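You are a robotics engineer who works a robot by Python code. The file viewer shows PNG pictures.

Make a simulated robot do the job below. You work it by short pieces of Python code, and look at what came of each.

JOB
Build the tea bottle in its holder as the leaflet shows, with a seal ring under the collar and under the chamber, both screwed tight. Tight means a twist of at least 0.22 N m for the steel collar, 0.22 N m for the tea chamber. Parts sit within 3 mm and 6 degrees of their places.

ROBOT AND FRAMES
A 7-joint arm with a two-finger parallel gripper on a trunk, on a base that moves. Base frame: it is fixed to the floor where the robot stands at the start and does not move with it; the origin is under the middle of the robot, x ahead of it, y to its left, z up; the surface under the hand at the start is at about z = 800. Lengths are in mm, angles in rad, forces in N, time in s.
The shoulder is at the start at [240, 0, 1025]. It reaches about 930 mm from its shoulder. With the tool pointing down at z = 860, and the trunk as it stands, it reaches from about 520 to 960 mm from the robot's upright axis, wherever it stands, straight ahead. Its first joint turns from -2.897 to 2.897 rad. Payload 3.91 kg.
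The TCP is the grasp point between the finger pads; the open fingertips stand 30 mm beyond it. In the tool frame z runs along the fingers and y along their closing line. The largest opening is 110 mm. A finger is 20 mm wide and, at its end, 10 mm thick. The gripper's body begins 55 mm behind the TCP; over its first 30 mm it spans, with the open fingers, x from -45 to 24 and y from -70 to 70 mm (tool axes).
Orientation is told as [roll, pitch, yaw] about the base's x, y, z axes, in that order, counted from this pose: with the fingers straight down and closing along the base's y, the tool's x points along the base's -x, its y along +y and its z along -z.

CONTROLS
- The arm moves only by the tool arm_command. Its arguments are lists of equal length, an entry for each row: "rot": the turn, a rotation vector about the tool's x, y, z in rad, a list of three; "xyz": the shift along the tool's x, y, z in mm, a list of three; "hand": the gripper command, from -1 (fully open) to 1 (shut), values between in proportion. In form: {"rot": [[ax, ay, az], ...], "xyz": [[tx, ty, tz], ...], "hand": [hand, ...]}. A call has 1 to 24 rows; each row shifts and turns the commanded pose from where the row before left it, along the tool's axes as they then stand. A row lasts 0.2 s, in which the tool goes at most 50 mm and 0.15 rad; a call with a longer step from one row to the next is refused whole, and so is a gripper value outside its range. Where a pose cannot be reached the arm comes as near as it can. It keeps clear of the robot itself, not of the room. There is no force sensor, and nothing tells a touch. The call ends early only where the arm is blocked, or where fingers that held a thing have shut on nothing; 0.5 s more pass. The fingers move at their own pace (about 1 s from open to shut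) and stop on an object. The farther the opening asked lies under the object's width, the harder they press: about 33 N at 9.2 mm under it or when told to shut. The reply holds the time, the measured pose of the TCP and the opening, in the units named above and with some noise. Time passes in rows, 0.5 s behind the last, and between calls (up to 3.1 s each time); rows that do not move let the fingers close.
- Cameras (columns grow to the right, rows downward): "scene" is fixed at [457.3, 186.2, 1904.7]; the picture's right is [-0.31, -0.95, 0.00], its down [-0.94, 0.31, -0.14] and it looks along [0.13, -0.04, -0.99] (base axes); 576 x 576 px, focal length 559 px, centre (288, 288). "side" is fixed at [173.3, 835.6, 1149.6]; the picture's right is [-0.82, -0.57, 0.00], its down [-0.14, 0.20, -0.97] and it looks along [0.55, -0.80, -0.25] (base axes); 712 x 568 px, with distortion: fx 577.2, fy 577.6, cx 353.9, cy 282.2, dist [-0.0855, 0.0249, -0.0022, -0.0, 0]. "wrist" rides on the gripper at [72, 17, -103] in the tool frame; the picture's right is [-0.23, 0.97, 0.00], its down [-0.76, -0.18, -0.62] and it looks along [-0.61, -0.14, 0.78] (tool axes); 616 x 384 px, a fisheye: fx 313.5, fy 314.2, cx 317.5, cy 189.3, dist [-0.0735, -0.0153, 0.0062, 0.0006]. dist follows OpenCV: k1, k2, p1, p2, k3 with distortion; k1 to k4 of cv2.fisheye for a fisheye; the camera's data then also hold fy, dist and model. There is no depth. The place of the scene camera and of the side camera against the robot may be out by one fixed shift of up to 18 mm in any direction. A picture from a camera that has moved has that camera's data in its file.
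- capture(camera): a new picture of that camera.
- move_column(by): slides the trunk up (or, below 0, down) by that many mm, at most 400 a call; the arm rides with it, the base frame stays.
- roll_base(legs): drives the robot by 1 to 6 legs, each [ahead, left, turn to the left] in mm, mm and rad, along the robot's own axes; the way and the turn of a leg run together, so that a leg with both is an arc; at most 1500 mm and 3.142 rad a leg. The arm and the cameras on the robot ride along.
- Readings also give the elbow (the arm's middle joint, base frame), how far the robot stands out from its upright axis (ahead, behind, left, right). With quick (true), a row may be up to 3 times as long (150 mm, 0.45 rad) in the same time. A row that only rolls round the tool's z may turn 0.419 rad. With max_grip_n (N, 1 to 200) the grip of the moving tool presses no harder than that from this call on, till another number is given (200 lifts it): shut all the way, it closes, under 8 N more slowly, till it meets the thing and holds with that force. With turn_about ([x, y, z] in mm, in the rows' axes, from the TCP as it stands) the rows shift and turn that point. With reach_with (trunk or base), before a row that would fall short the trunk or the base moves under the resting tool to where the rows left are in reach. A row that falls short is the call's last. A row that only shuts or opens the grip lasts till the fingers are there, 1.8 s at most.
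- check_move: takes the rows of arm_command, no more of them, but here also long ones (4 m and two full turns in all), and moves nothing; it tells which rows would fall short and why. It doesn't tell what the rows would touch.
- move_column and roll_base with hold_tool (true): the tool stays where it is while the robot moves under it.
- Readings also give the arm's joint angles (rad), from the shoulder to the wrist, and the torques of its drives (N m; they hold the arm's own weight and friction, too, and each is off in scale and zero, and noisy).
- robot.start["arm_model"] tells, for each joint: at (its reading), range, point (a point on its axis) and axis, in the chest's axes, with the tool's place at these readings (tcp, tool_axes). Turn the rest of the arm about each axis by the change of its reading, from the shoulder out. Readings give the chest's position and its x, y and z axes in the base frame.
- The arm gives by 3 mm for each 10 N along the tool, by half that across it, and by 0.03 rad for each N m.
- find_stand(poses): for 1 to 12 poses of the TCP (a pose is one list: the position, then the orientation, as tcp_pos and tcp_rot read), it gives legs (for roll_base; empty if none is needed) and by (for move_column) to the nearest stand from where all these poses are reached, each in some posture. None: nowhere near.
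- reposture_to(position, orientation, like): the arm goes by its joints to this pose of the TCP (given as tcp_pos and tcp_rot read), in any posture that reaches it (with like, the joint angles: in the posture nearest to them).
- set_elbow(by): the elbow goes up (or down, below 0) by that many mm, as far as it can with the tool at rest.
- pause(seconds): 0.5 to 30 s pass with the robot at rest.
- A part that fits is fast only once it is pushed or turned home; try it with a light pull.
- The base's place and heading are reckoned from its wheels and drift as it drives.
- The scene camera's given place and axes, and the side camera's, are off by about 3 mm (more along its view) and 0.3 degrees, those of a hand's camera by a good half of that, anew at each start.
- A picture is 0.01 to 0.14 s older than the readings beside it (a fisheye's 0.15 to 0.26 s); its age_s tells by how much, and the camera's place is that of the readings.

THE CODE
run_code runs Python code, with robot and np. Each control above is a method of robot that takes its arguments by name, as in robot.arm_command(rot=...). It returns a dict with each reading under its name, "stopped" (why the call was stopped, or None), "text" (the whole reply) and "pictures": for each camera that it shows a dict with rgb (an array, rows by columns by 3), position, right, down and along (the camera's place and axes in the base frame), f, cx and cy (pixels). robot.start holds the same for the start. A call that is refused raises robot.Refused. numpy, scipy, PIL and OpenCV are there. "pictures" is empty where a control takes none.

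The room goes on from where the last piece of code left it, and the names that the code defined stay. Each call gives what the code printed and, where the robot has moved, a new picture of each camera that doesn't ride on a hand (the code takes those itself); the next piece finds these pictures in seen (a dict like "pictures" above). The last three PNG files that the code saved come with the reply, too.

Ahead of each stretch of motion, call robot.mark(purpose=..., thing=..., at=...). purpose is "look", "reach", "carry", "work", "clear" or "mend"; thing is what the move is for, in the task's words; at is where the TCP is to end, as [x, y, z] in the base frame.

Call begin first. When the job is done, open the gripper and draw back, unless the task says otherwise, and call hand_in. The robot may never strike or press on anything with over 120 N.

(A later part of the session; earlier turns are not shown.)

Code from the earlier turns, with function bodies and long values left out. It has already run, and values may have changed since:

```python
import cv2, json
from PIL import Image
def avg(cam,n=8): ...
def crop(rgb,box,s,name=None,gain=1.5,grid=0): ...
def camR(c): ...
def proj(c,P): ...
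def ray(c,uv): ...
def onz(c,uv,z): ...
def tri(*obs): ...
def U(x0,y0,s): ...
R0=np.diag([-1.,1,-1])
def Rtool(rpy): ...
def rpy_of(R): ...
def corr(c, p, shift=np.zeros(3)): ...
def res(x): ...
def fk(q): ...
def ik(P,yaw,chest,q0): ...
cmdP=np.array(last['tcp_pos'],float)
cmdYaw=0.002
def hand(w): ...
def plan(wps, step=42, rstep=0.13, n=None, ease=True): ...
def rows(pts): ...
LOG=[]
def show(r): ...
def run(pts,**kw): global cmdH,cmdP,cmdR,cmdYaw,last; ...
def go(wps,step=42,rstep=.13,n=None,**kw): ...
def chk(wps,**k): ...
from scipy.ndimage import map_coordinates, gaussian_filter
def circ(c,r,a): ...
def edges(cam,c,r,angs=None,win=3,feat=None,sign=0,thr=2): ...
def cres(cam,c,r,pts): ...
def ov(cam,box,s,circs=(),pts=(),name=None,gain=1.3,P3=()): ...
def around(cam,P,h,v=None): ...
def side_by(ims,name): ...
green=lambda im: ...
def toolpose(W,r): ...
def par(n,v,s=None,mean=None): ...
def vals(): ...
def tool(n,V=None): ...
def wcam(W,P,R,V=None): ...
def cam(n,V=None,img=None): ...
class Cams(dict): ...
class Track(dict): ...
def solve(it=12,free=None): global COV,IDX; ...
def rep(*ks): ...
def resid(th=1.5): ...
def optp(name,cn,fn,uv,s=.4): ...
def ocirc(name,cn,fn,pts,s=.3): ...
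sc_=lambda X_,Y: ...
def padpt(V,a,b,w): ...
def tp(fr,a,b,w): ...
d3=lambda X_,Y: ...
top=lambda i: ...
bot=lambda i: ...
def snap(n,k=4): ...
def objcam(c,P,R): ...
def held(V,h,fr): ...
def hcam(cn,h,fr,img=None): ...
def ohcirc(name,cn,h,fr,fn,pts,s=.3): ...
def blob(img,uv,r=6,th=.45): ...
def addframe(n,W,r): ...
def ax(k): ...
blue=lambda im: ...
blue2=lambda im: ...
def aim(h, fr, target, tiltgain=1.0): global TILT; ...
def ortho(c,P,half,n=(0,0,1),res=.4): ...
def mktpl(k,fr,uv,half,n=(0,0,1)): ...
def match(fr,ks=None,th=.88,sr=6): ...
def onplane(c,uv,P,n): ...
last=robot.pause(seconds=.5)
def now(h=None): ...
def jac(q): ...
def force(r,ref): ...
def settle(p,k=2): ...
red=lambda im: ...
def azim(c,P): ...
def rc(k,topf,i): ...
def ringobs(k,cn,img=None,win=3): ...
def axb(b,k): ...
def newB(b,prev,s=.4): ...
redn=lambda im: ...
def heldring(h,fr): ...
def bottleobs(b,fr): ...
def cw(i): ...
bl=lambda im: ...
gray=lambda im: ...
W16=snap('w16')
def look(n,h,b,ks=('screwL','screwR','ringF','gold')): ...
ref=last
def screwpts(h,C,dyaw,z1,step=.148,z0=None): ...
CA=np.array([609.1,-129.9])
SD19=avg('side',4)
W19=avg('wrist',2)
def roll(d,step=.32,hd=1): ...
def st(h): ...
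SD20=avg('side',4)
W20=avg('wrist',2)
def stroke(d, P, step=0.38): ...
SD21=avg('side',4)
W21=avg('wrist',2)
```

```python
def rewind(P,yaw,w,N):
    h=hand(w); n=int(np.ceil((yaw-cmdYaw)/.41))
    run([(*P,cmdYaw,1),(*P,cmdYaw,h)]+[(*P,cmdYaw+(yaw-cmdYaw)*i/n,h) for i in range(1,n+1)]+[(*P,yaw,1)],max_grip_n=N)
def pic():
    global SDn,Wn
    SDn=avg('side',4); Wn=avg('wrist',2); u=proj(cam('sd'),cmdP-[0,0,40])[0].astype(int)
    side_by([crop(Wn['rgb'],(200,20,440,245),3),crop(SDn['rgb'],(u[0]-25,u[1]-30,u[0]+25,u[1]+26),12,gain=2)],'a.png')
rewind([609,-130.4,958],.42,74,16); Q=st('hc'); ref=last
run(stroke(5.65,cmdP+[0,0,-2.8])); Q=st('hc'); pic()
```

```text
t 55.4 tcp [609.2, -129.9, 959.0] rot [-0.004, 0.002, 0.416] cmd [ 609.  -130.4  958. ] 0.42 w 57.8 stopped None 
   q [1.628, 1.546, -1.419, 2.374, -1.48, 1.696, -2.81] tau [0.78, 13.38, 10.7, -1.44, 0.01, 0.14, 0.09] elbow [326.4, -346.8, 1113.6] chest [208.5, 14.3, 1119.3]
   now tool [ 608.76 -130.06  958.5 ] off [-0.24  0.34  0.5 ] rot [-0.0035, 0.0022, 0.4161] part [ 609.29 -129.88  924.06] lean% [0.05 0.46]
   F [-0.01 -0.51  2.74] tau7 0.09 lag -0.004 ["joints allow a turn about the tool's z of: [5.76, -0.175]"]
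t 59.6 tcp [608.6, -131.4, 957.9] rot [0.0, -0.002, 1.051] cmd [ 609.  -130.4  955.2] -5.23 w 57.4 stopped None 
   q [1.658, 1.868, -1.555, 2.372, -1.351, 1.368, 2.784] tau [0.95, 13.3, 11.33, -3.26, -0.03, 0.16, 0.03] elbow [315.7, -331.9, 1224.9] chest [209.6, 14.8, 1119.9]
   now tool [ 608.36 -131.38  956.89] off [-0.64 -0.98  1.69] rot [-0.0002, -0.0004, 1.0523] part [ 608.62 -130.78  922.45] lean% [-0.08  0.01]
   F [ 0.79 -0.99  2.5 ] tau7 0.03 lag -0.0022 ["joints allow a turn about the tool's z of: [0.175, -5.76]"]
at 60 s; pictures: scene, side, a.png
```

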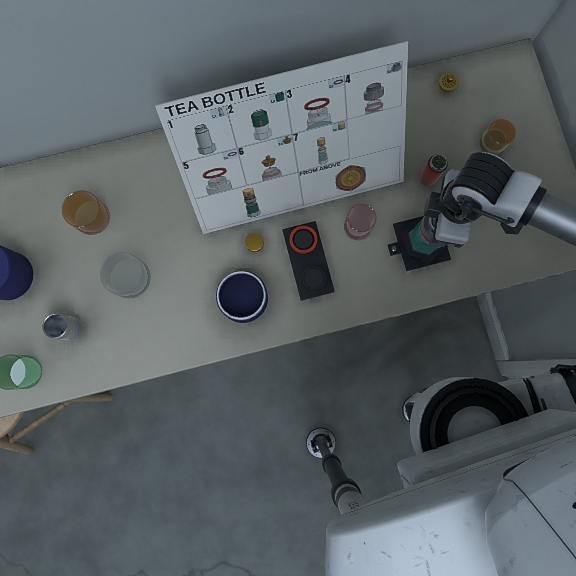

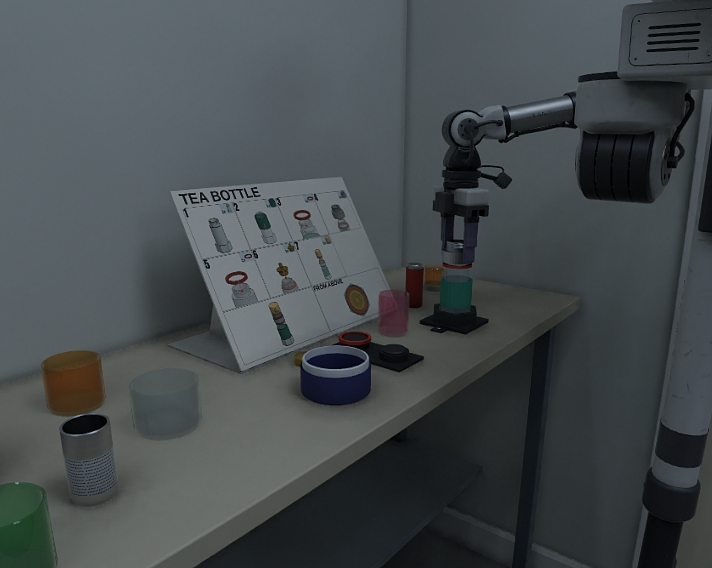

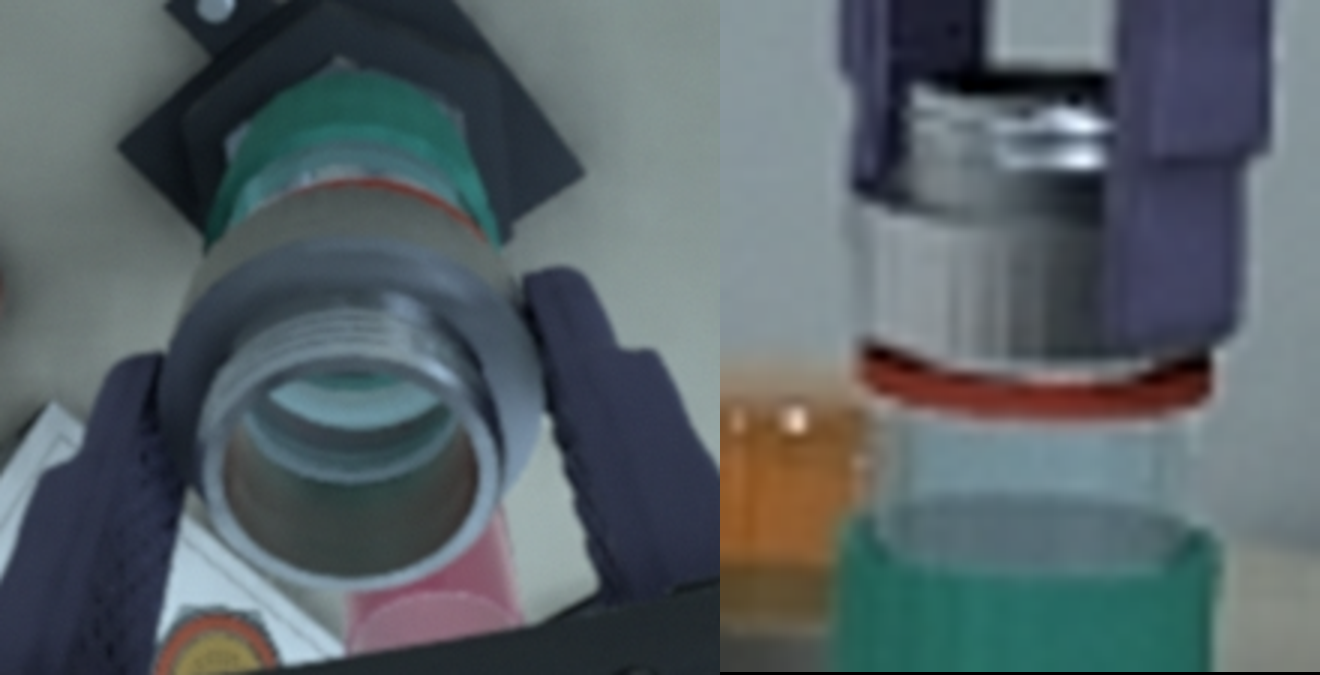

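```python
rewind([609,-130.4,955],.42,72,16); Q=st('hc'); ref=last
run(stroke(5.65,cmdP+[0,0,-3.8])); Q=st('hc'); pic()
```

```text
t 65.4 tcp [608.8, -131.0, 958.5] rot [0.002, -0.005, 0.417] cmd [ 609.  -130.4  955. ] 0.42 w 56.7 stopped None 
   q [1.635, 1.539, -1.41, 2.374, -1.478, 1.7, -2.819] tau [1.14, 12.65, 8.63, -1.88, -0.19, 0.48, 0.08] elbow [322.2, -349.5, 1110.9] chest [209.0, 14.7, 1116.6]
   now tool [ 608.35 -131.21  958.01] off [-0.65 -0.81  3.01] rot [0.0014, -0.0055, 0.418] part [ 609.05 -130.76  923.58] lean% [-0.47 -0.3 ]
   F [-0.3  -1.78 -6.75] tau7 0.08 lag -0.003 ["joints allow a turn about the tool's z of: [5.76, -0.175]"]
t 69.1 tcp [609.1, -132.3, 952.4] rot [0.001, -0.004, 1.045] cmd [ 609.  -130.4  951.2] -5.23 w 56.9 stopped None 
   q [1.658, 1.798, -1.539, 2.374, -1.388, 1.426, 2.801] tau [1.14, 13.14, 7.8, -2.08, 0.1, 0.76, 0.13] elbow [315.0, -336.2, 1205.6] chest [208.7, 14.6, 1119.1]
   now tool [ 608.49 -131.34  952.68] off [-0.51 -0.94  1.48] rot [0.0014, -0.0028, 1.0447] part [ 608.75 -130.64  918.25] lean% [-0.06 -0.29]
   F [-1.58 -0.2  -0.84] tau7 0.13 lag -0.0082 ["joints allow a turn about the tool's z of: [0.175, -5.76]"]
at 69 s; pictures: scene, side, a.png
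```

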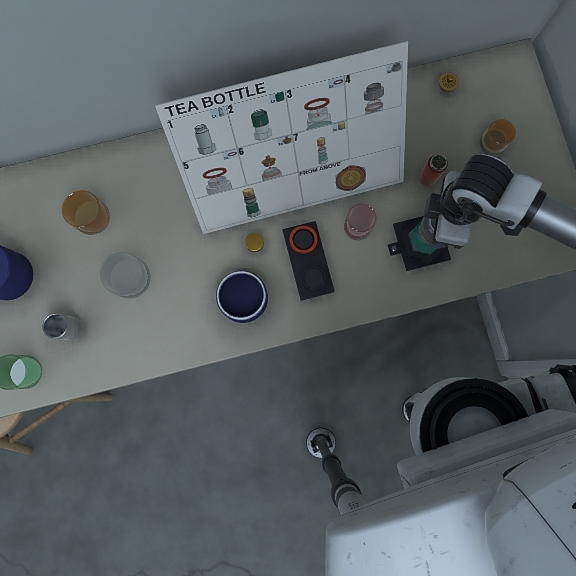

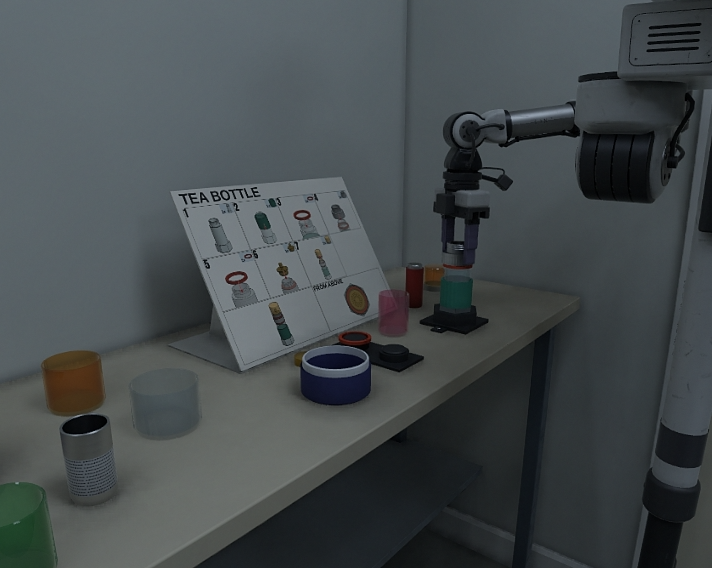

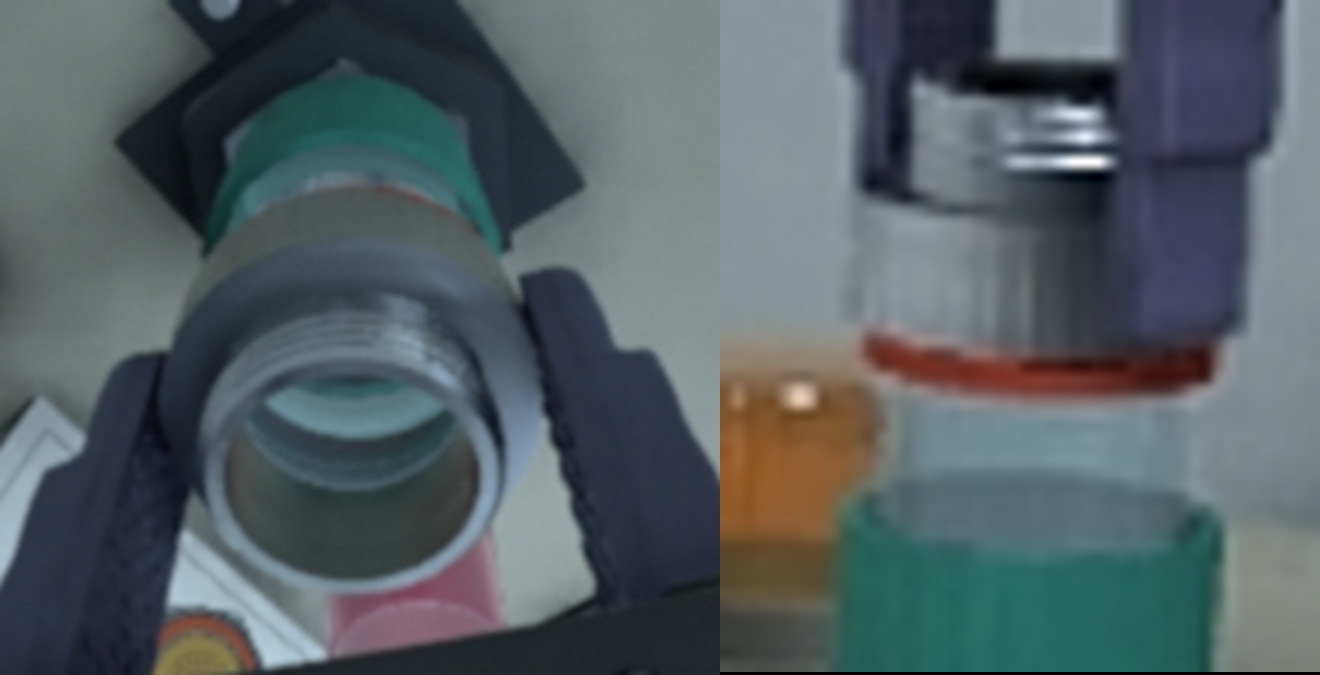

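```python
rewind([609,-130.4,952.5],.42,72,18); Q=st('hc'); ref=last
run(stroke(2.0,cmdP+[0,0,-2.5],.32)); Q=st('hc')
while last['joint torques'][6]<.2 and cmdYaw>-4.7:
    run(roll(.55,.28)); Q=st('hc')
pic()
```

```text
t 74.1 tcp [608.6, -132.0, 952.6] rot [0.001, -0.001, 0.419] cmd [ 609.  -130.4  952.5] 0.42 w 57.6 stopped None 
   q [1.632, 1.531, -1.415, 2.374, -1.485, 1.705, -2.813] tau [0.56, 13.43, 10.1, -1.01, 0.02, 0.13, 0.11] elbow [319.9, -346.2, 1107.4] chest [208.8, 13.8, 1114.7]
   now tool [ 608.51 -131.58  952.99] off [-0.49 -1.18  0.49] rot [0.002, -0.0008, 0.4178] part [ 609.06 -131.18  918.55] lean% [-0.01 -0.17]
   F [0.2  2.09 5.06] tau7 0.11 lag -0.001 ["joints allow a turn about the tool's z of: [5.76, -0.175]"]
t 76.0 tcp [608.8, -131.2, 952.0] rot [0.002, 0.0, -1.583] cmd [ 609.  -130.4  950. ] -1.58 w 57.6 stopped None 
   q [1.642, 1.607, -1.456, 2.374, -1.463, 1.621, -0.822] tau [0.95, 13.1, 7.6, -1.74, 0.06, 0.53, 0.23] elbow [317.9, -347.7, 1134.1] chest [209.8, 15.4, 1116.4]
   now tool [ 609.32 -130.49  952.01] off [ 0.32 -0.09  2.01] rot [0.0022, 0.0011, -1.5823] part [ 609.46 -131.09  917.58] lean% [-0.17 -0.12]
   F [-1.06 -1.59 -7.01] tau7 0.23 lag -0.003 ["joints allow a turn about the tool's z of: [3.84, -2.094]"]
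at 76 s; pictures: scene, side, a.png
```

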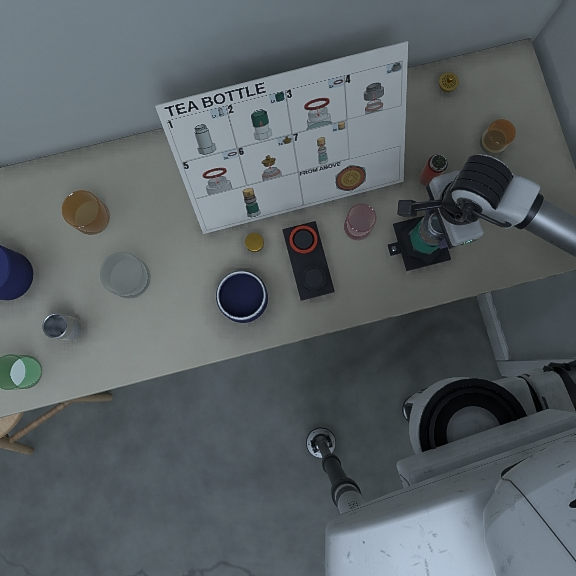

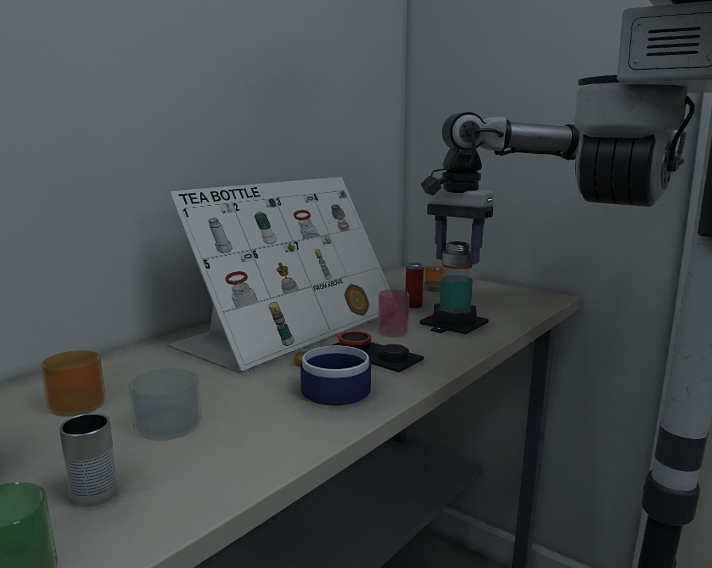

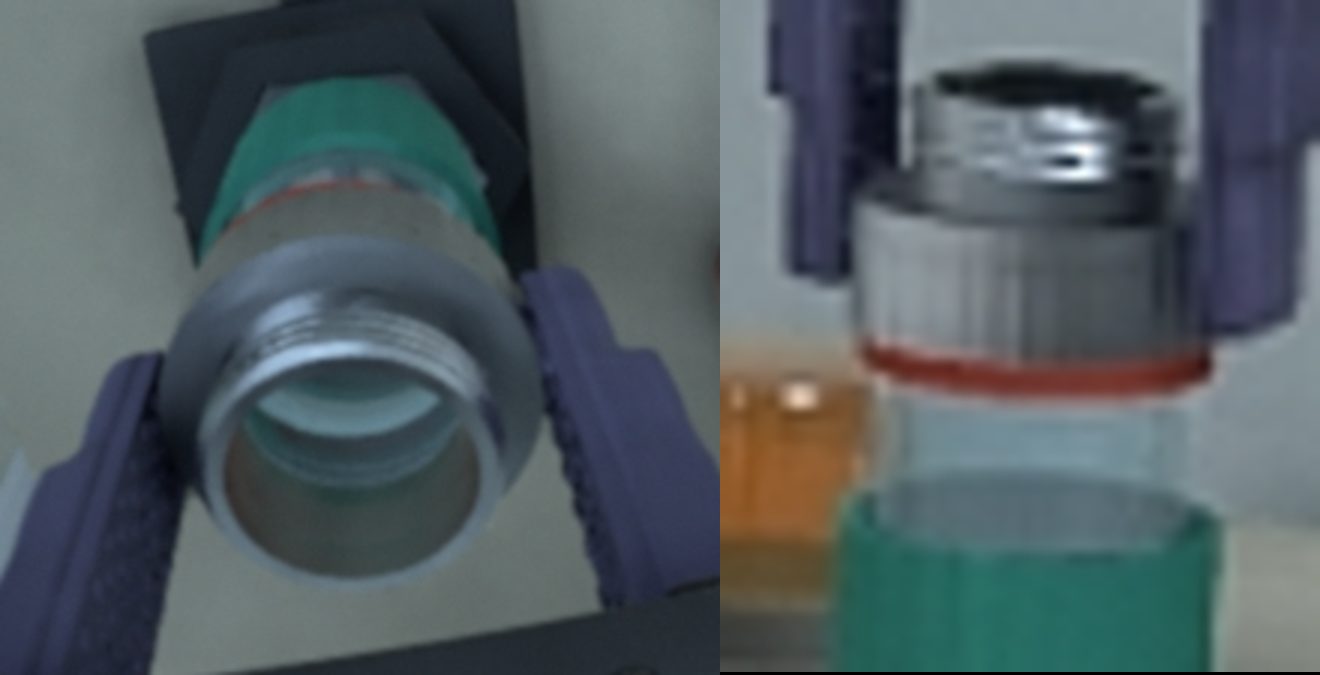

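```python
T7=np.mean([r['joint torques'][6] for _,_,r in LOG[:20]]); print('idle',T7)
for i in range(5):
    run(roll(.15 if last['joint torques'][6]-T7>.2 or i==0 else .25,.15)); Q=st('hc')
    if last['joint torques'][6]-T7>.37: break
pic()
```

```text
idle 0.09200000000000003
t 76.8 tcp [608.6, -131.3, 951.6] rot [0.006, 0.003, -1.724] cmd [ 609.  -130.4  950. ] -1.73 w 56.7 stopped None 
   q [1.646, 1.614, -1.459, 2.375, -1.463, 1.613, -0.682] tau [1.42, 12.62, 7.85, -1.11, 0.51, 0.69, 0.42] elbow [315.4, -344.1, 1134.5] chest [210.0, 15.3, 1116.4]
   now tool [ 609.55 -130.17  951.79] off [0.55 0.23 1.79] rot [0.0049, 0.0036, -1.7239] part [ 609.71 -130.71  917.35] lean% [-0.49 -0.3 ]
   F [-3.19 -0.71 -5.41] tau7 0.42 lag 0.006 ["joints allow a turn about the tool's z of: [3.665, -2.269]"]
t 77.5 tcp [609.9, -130.7, 950.5] rot [0.002, 0.0, -1.878] cmd [ 609.  -130.4  950. ] -1.88 w 57.8 stopped None 
   q [1.644, 1.623, -1.464, 2.375, -1.459, 1.606, -0.529] tau [0.96, 12.27, 8.93, -1.42, 0.2, 0.01, 0.41] elbow [318.7, -343.5, 1136.2] chest [209.8, 15.1, 1116.4]
   now tool [ 609.56 -130.91  950.53] off [ 0.56 -0.51  0.53] rot [0.0024, 0.0008, -1.8778] part [ 609.52 -131.54  916.09] lean% [-0.2  -0.03]
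   F [ 0.08  0.33 -4.02] tau7 0.41 lag 0.002 ["joints allow a turn about the tool's z of: [3.491, -2.443]"]
t 78.2 tcp [610.1, -130.4, 950.5] rot [0.0, 0.0, -2.031] cmd [ 609.  -130.4  950. ] -2.03 w 57.5 stopped None 
   q [1.644, 1.634, -1.468, 2.374, -1.454, 1.597, -0.375] tau [0.78, 13.43, 9.64, -1.97, -0.02, 0.12, 0.21] elbow [320.8, -347.5, 1141.7] chest [209.9, 15.2, 1116.4]
   now tool [ 609.81 -129.82  950.82] off [0.81 0.58 0.82] rot [-0.0007, 0.0012, -2.0313] part [ 609.6  -130.38  916.38] lean% [ 0.05 -0.16]
   F [ 0.51 -0.71 -1.41] tau7 0.21 lag -0.001 ["joints allow a turn about the tool's z of: [3.316, -2.618]"]
t 78.9 tcp [608.8, -131.4, 952.2] rot [0.0, 0.0, -2.27] cmd [ 609.  -130.4  950. ] -2.28 w 57.9 stopped None 
   q [1.644, 1.648, -1.473, 2.374, -1.449, 1.583, -0.138] tau [1.54, 13.54, 9.51, -1.83, 0.1, 0.12, 0.4] elbow [318.2, -346.7, 1146.9] chest [209.9, 15.2, 1116.4]
   now tool [ 609.3  -130.53  952.09] off [ 0.3  -0.13  2.09] rot [0.0002, 0.0007, -2.2685] part [ 608.97 -131.05  917.66] lean% [-0.03 -0.08]
   F [-0.14 -0.79 -1.38] tau7 0.4 lag 0.01 ["joints allow a turn about the tool's z of: [3.142, -2.793]"]
t 79.4 tcp [608.8, -131.4, 952.0] rot [0.0, 0.001, -2.429] cmd [ 609.  -130.4  950. ] -2.43 w 57.7 stopped None 
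   q [1.644, 1.658, -1.478, 2.374, -1.445, 1.573, 0.019] tau [1.09, 13.23, 9.0, -1.98, 0.09, 0.03, 0.27] elbow [319.3, -344.8, 1151.2] chest [209.8, 15.3, 1116.5]
   now tool [ 609.62 -130.69  951.85] off [ 0.62 -0.29  1.85] rot [0.0012, 0.0007, -2.4276] part [ 609.24 -131.18  917.42] lean% [-0.1   0.01]
   F [ 0.43 -0.46 -3.28] tau7 0.27 lag 0.001 ["joints allow a turn about the tool's z of: [2.967, -2.967]"]
at 79 s; pictures: scene, side, a.png
```

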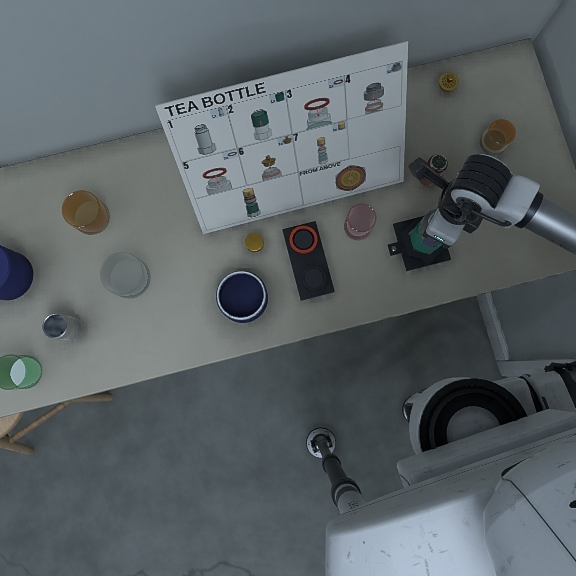

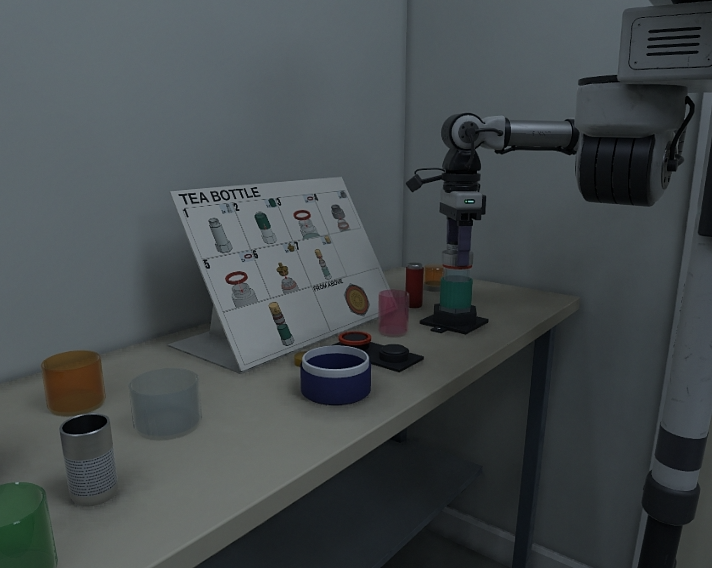

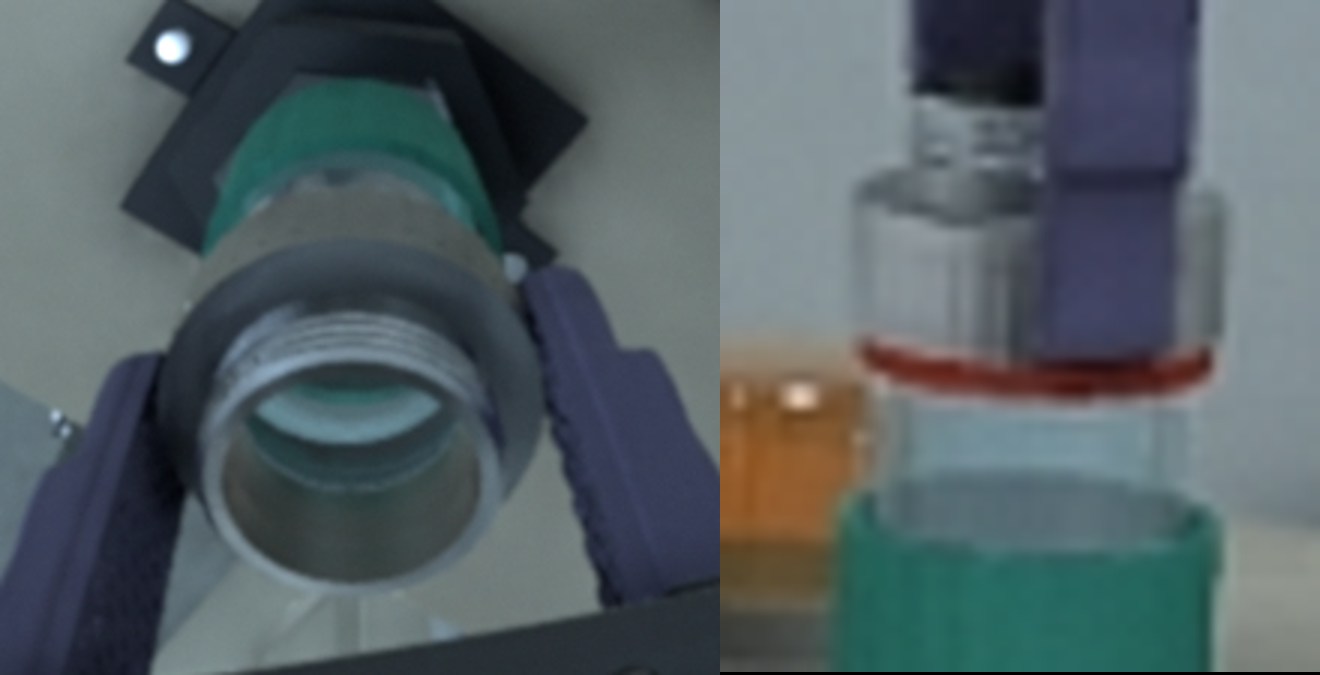

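```python
Wa=avg('wrist',10)
run(np.r_[[(*cmdP,cmdYaw,1)],roll(.12,.06)],max_grip_n=200); Q=st('hc')
Wb=avg('wrist',10)
def unwrap(img,h,r,z0,z1,a0=-70,a1=70):
    a=vals()[h]; c=objcam(cam('tool',img=img),a[:3],R0); an=np.radians(azim(c,[0,0])+np.arange(a0,a1,.1)); zs=np.linspace(z0,z1,200)
    uv=np.array([proj(c,circ([0,0,z],r,an)) for z in zs]).astype(np.float32)
    g=cv2.remap(img['rgb'].mean(2).astype(np.float32),uv[...,0],uv[...,1],cv2.INTER_CUBIC); g=g-gaussian_filter(g,25); return np.clip(128+g*18,0,255).astype(np.uint8)
Image.fromarray(np.vstack([unwrap(w_,'hc',28.7,1,20) for w_ in (W16,W20,Wa,Wb)])).save('a.png')
```

```text
t 80.2 tcp [608.2, -130.6, 951.2] rot [-0.001, 0.001, -2.533] cmd [ 609.  -130.4  950. ] -2.55 w 56.9 stopped None 
   q [1.651, 1.663, -1.48, 2.375, -1.443, 1.566, 0.12] tau [1.47, 12.59, 8.78, -1.74, 0.27, 0.13, 0.57] elbow [314.3, -345.2, 1150.7] chest [209.8, 15.3, 1116.5]
   now tool [ 608.58 -130.88  951.32] off [-0.42 -0.48  1.32] rot [0.0015, 0.0007, -2.5327] part [ 608.15 -131.34  916.88] lean% [-0.11  0.04]
   F [-0.52 -0.27 -3.81] tau7 0.57 lag 0.017 ["joints allow a turn about the tool's z of: [2.793, -3.142]"]
at 80 s; pictures: scene, side, a.png
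```

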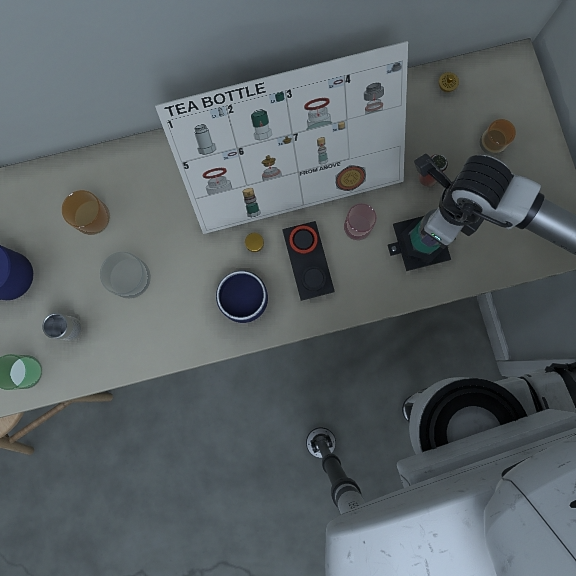

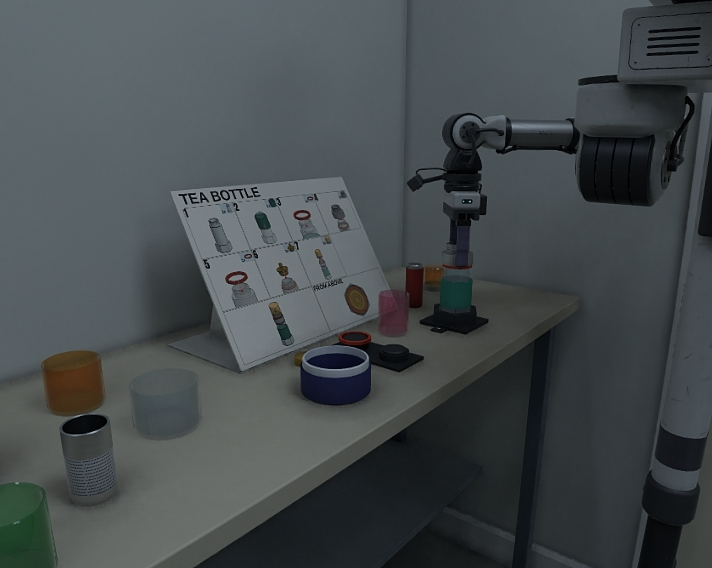

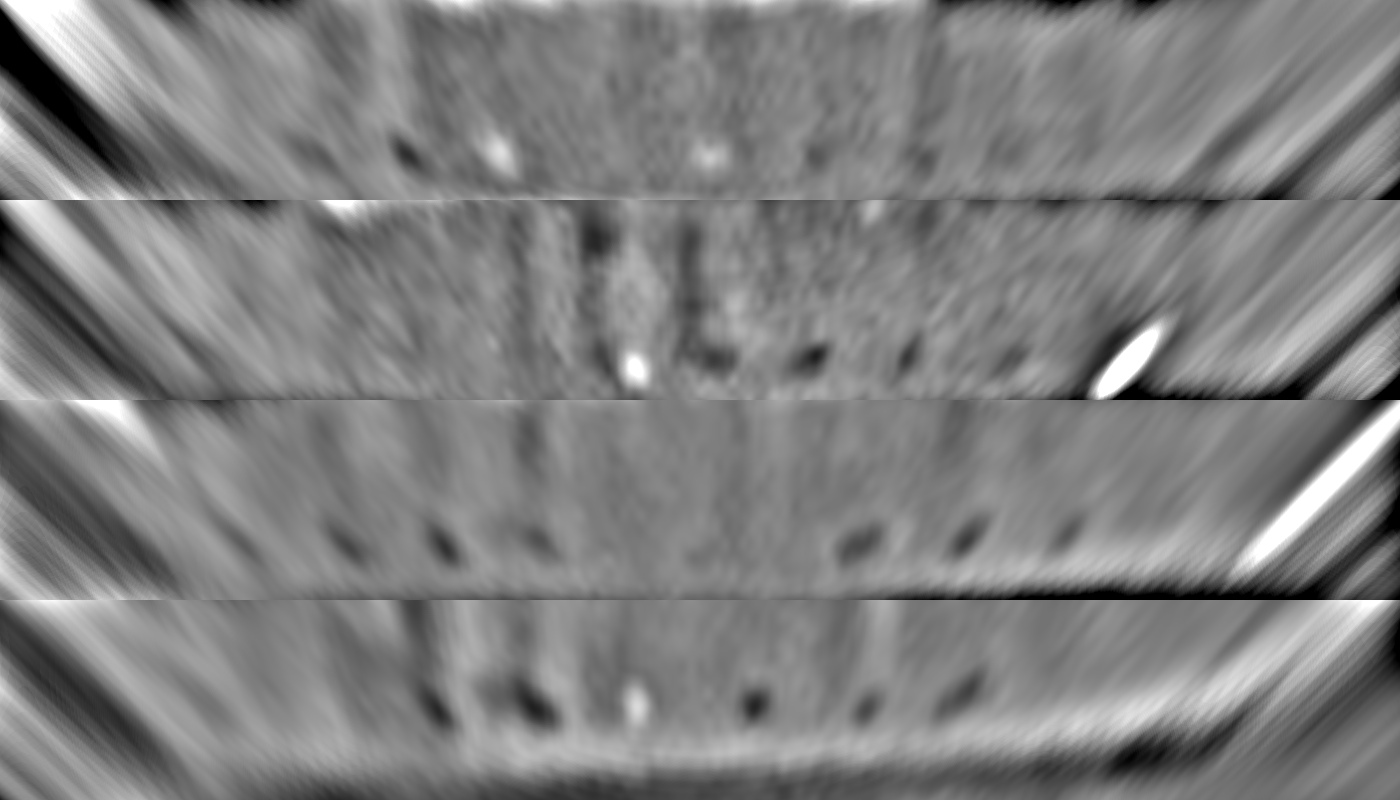

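```python
side_by([crop(Wa['rgb'],(200,20,440,245),3),crop(Wb['rgb'],(200,20,440,245),3)],'c.png')
robot.mark(purpose='clear',thing='steel collar',at=[609,-130,1005])
h=hand(78); y0=cmdYaw+.012
run([(609,-130.4,950.5,y0,h)]+[(609,-130.4,950.5,y0,h)])
robot.mark(purpose='reach',thing='second seal ring',at=[685,95,848])
V=vals(); print(V['r2'])
pts=settle(plan([(609,-130.4,998,y0+.35,h),(615,-85,1020,y0+.85,h),(665,70,965,-.55,h),(684.8,94.8,882,-.1,hand(74))],rstep=.145),1); print(len(pts))
run(pts)
W22=snap('w22'); SD22=avg('side',6); SC22=avg('scene',6)
crop(W22['rgb'],(0,0,616,300),2.4,'a.png')
side_by([crop(SD22['rgb'],(430,232,485,325),10,gain=2),crop(SC22['rgb'],(395,200,465,270),13,gain=1.8)],'b.png')
```

```text
t 81.0 tcp [608.2, -130.6, 951.2] rot [0.001, 0.0, -2.542] cmd [ 609.  -130.4  950.5] -2.538 w 77.7 stopped None 
   q [1.651, 1.663, -1.48, 2.377, -1.442, 1.566, 0.129] tau [0.64, 13.48, 9.79, -1.73, -0.07, 0.05, 0.12] elbow [314.3, -345.2, 1150.7] chest [209.9, 15.3, 1116.4]
[684.54  94.2  818.28]
19
t 85.2 tcp [686.5, 93.4, 883.4] rot [-0.005, 0.002, -0.097] cmd [684.8  94.8 882. ] -0.1 w 74.6 stopped None 
   q [0.899, 1.517, -1.648, 2.208, -1.66, 1.546, -1.73] tau [0.4, 13.96, 11.19, -0.19, 0.05, 0.05, 0.12] elbow [561.0, -243.2, 1104.3] chest [209.6, 15.0, 1124.3]
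w22 tool [686.19  93.01 883.31] [-0.0049, 0.0021, -0.0974] off [ 1.39 -1.79  1.31]
at 85 s; pictures: scene, side, c.png, a.png, b.png
```

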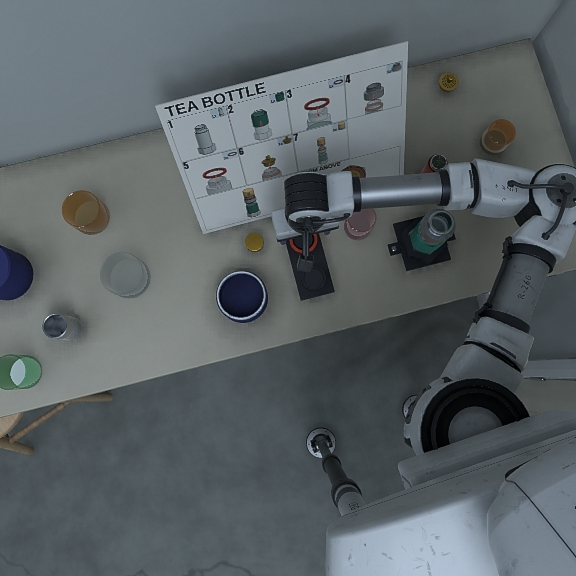

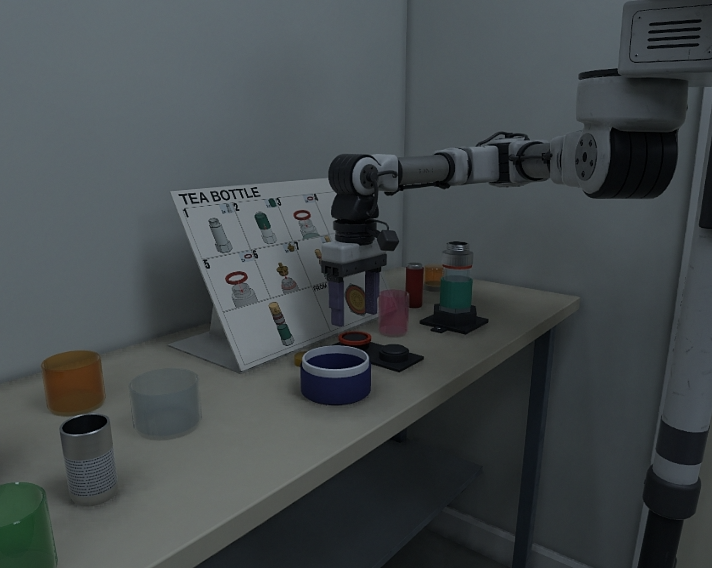

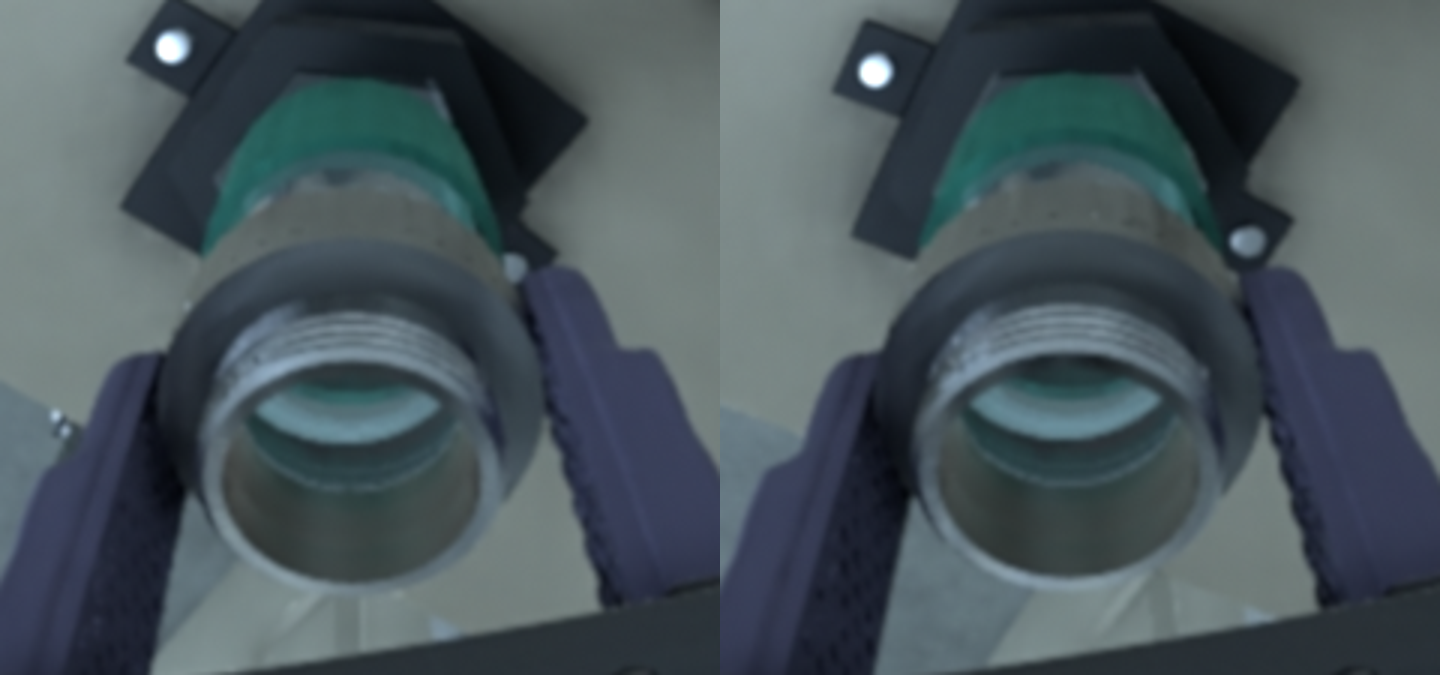

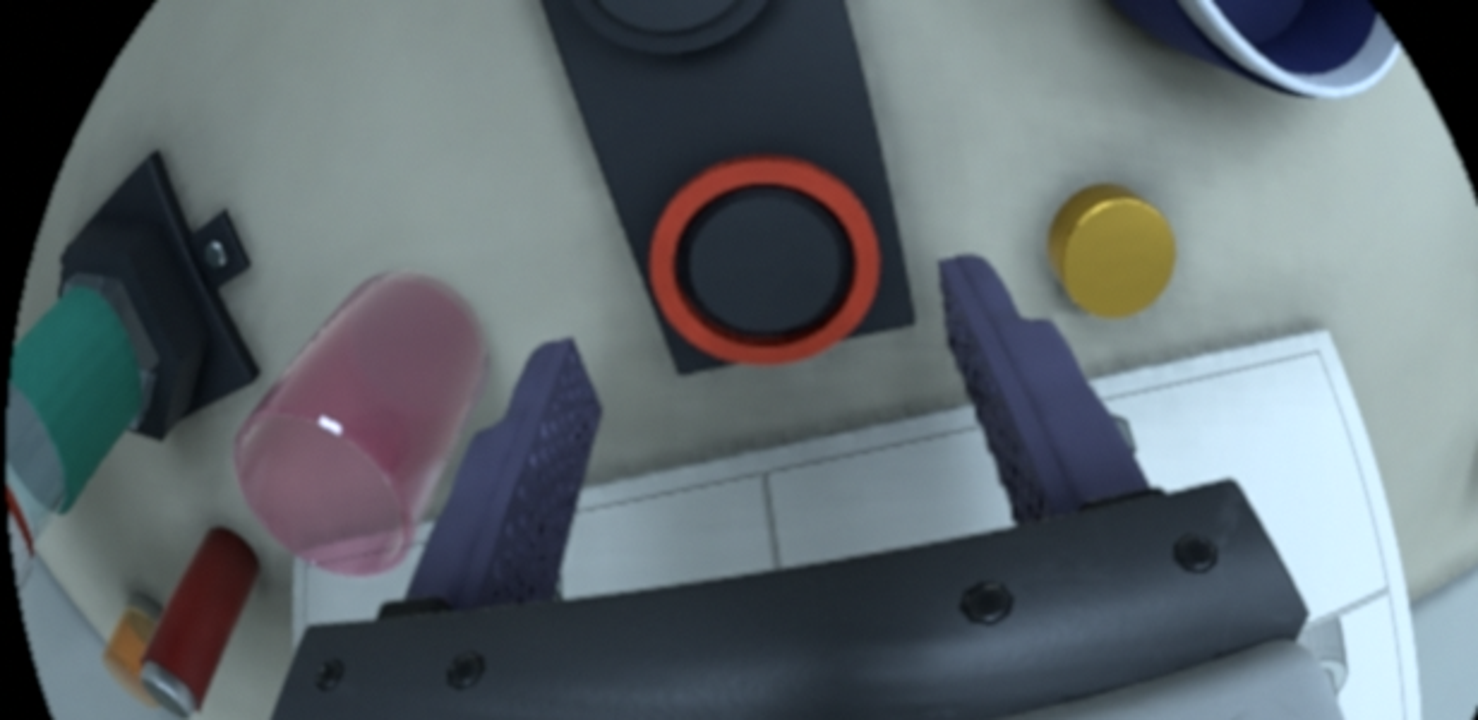

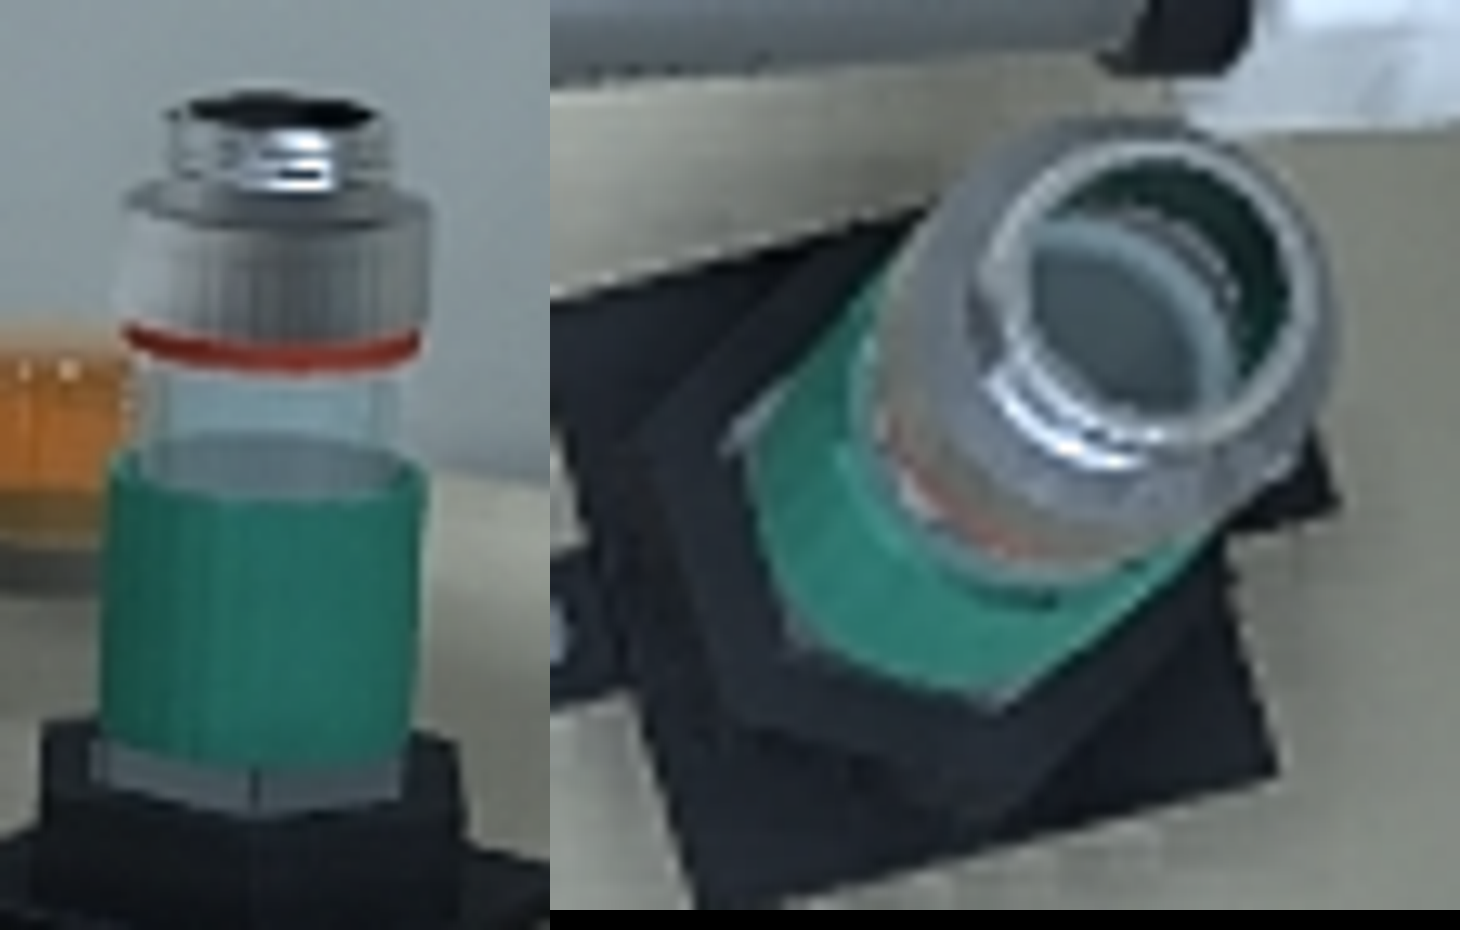

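```python
optp('screwL','w22',lambda V:V['screwL'],U(0,0,2.4)(215,254),.6)
for it in range(2): E=ringobs('r2','w22'); solve(free=['dw22','r2'])
V=vals(); rep('dw22','r2'); print(tool('w22')[0])
robot.mark(purpose='reach',thing='second seal ring',at=[685,95,848])
t=np.array([*V['r2'][:2],848])-V['dw22'][:3]*.7-[0,-.8,.8]; print(t)
run([(t[0],t[1],865,-.1,hand(70)),(t[0],t[1],852,-.1,hand(68)),(*t,-.1,hand(68)),(*t,-.1,1)],max_grip_n=14)
W23=snap('w23')
assert 50<last['grip_width']<57 and tool('w23')[0][2]<850.5
robot.mark(purpose='carry',thing='second seal ring',at=[609,-131,967])
run(settle(plan([(t[0],t[1],890,-.1,1),(662,50,980,-.05,1),(622,-80,1015,.06,1),(609,-130.4,995,.1,1)])))
W24=snap('w24'); SD24=avg('side',6); match('w24',['screwL','screwR','gold'])
side_by([crop(W23['rgb'],(220,50,420,220),3.7),crop(W24['rgb'],(220,50,420,220),3.7)],'a.png')
```

```text
iters 3 cost 29.7
iters 1 cost 29.5
dw22 [-0.48  0.11 -0.59  0.01  0.01 -0.01] +- [0.21 0.21 0.3  0.07 0.07 0.1 ]
r2 [684.59  94.19 818.3 ] +- [0.16 0.18 0.09]
[685.71  93.12 882.71]
[684.93  94.91 847.62]
t 87.4 tcp [686.2, 93.3, 848.2] rot [-0.003, 0.001, -0.101] cmd [684.93  94.91 847.62] -0.1 w 53.9 stopped None 
   q [0.895, 1.48, -1.726, 2.192, -1.735, 1.501, -1.728] tau [0.75, 14.17, 10.88, 0.37, 0.07, 0.13, 0.07] elbow [559.1, -241.3, 1086.9] chest [209.7, 15.1, 1124.3]
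w23 tool [686.6   94.48 848.71] [-0.0035, 0.0024, -0.1012] off [ 1.67 -0.43  1.09]
t 89.9 tcp [607.2, -133.0, 997.9] rot [0.002, 0.001, 0.098] cmd [ 609.  -130.4  995. ] 0.1 w 54.0 stopped None 
   q [1.639, 1.641, -1.347, 2.351, -1.361, 1.679, -2.506] tau [0.35, 13.56, 9.9, -2.05, -0.05, 0.18, 0.12] elbow [319.5, -347.0, 1159.3] chest [209.7, 15.1, 1124.4]
w24 tool [ 607.2  -131.89  998.08] [0.0028, 0.0014, 0.0978] off [-1.8  -1.49  3.08]
   screwL 0.98 [-0.93 -0.08 -0.  ]
   screwR 0.99 [-0.95 -0.02 -0.  ]
   gold 0.99 [-0.63 -0.38 -0.  ]
at 90 s; pictures: scene, side, a.png
```

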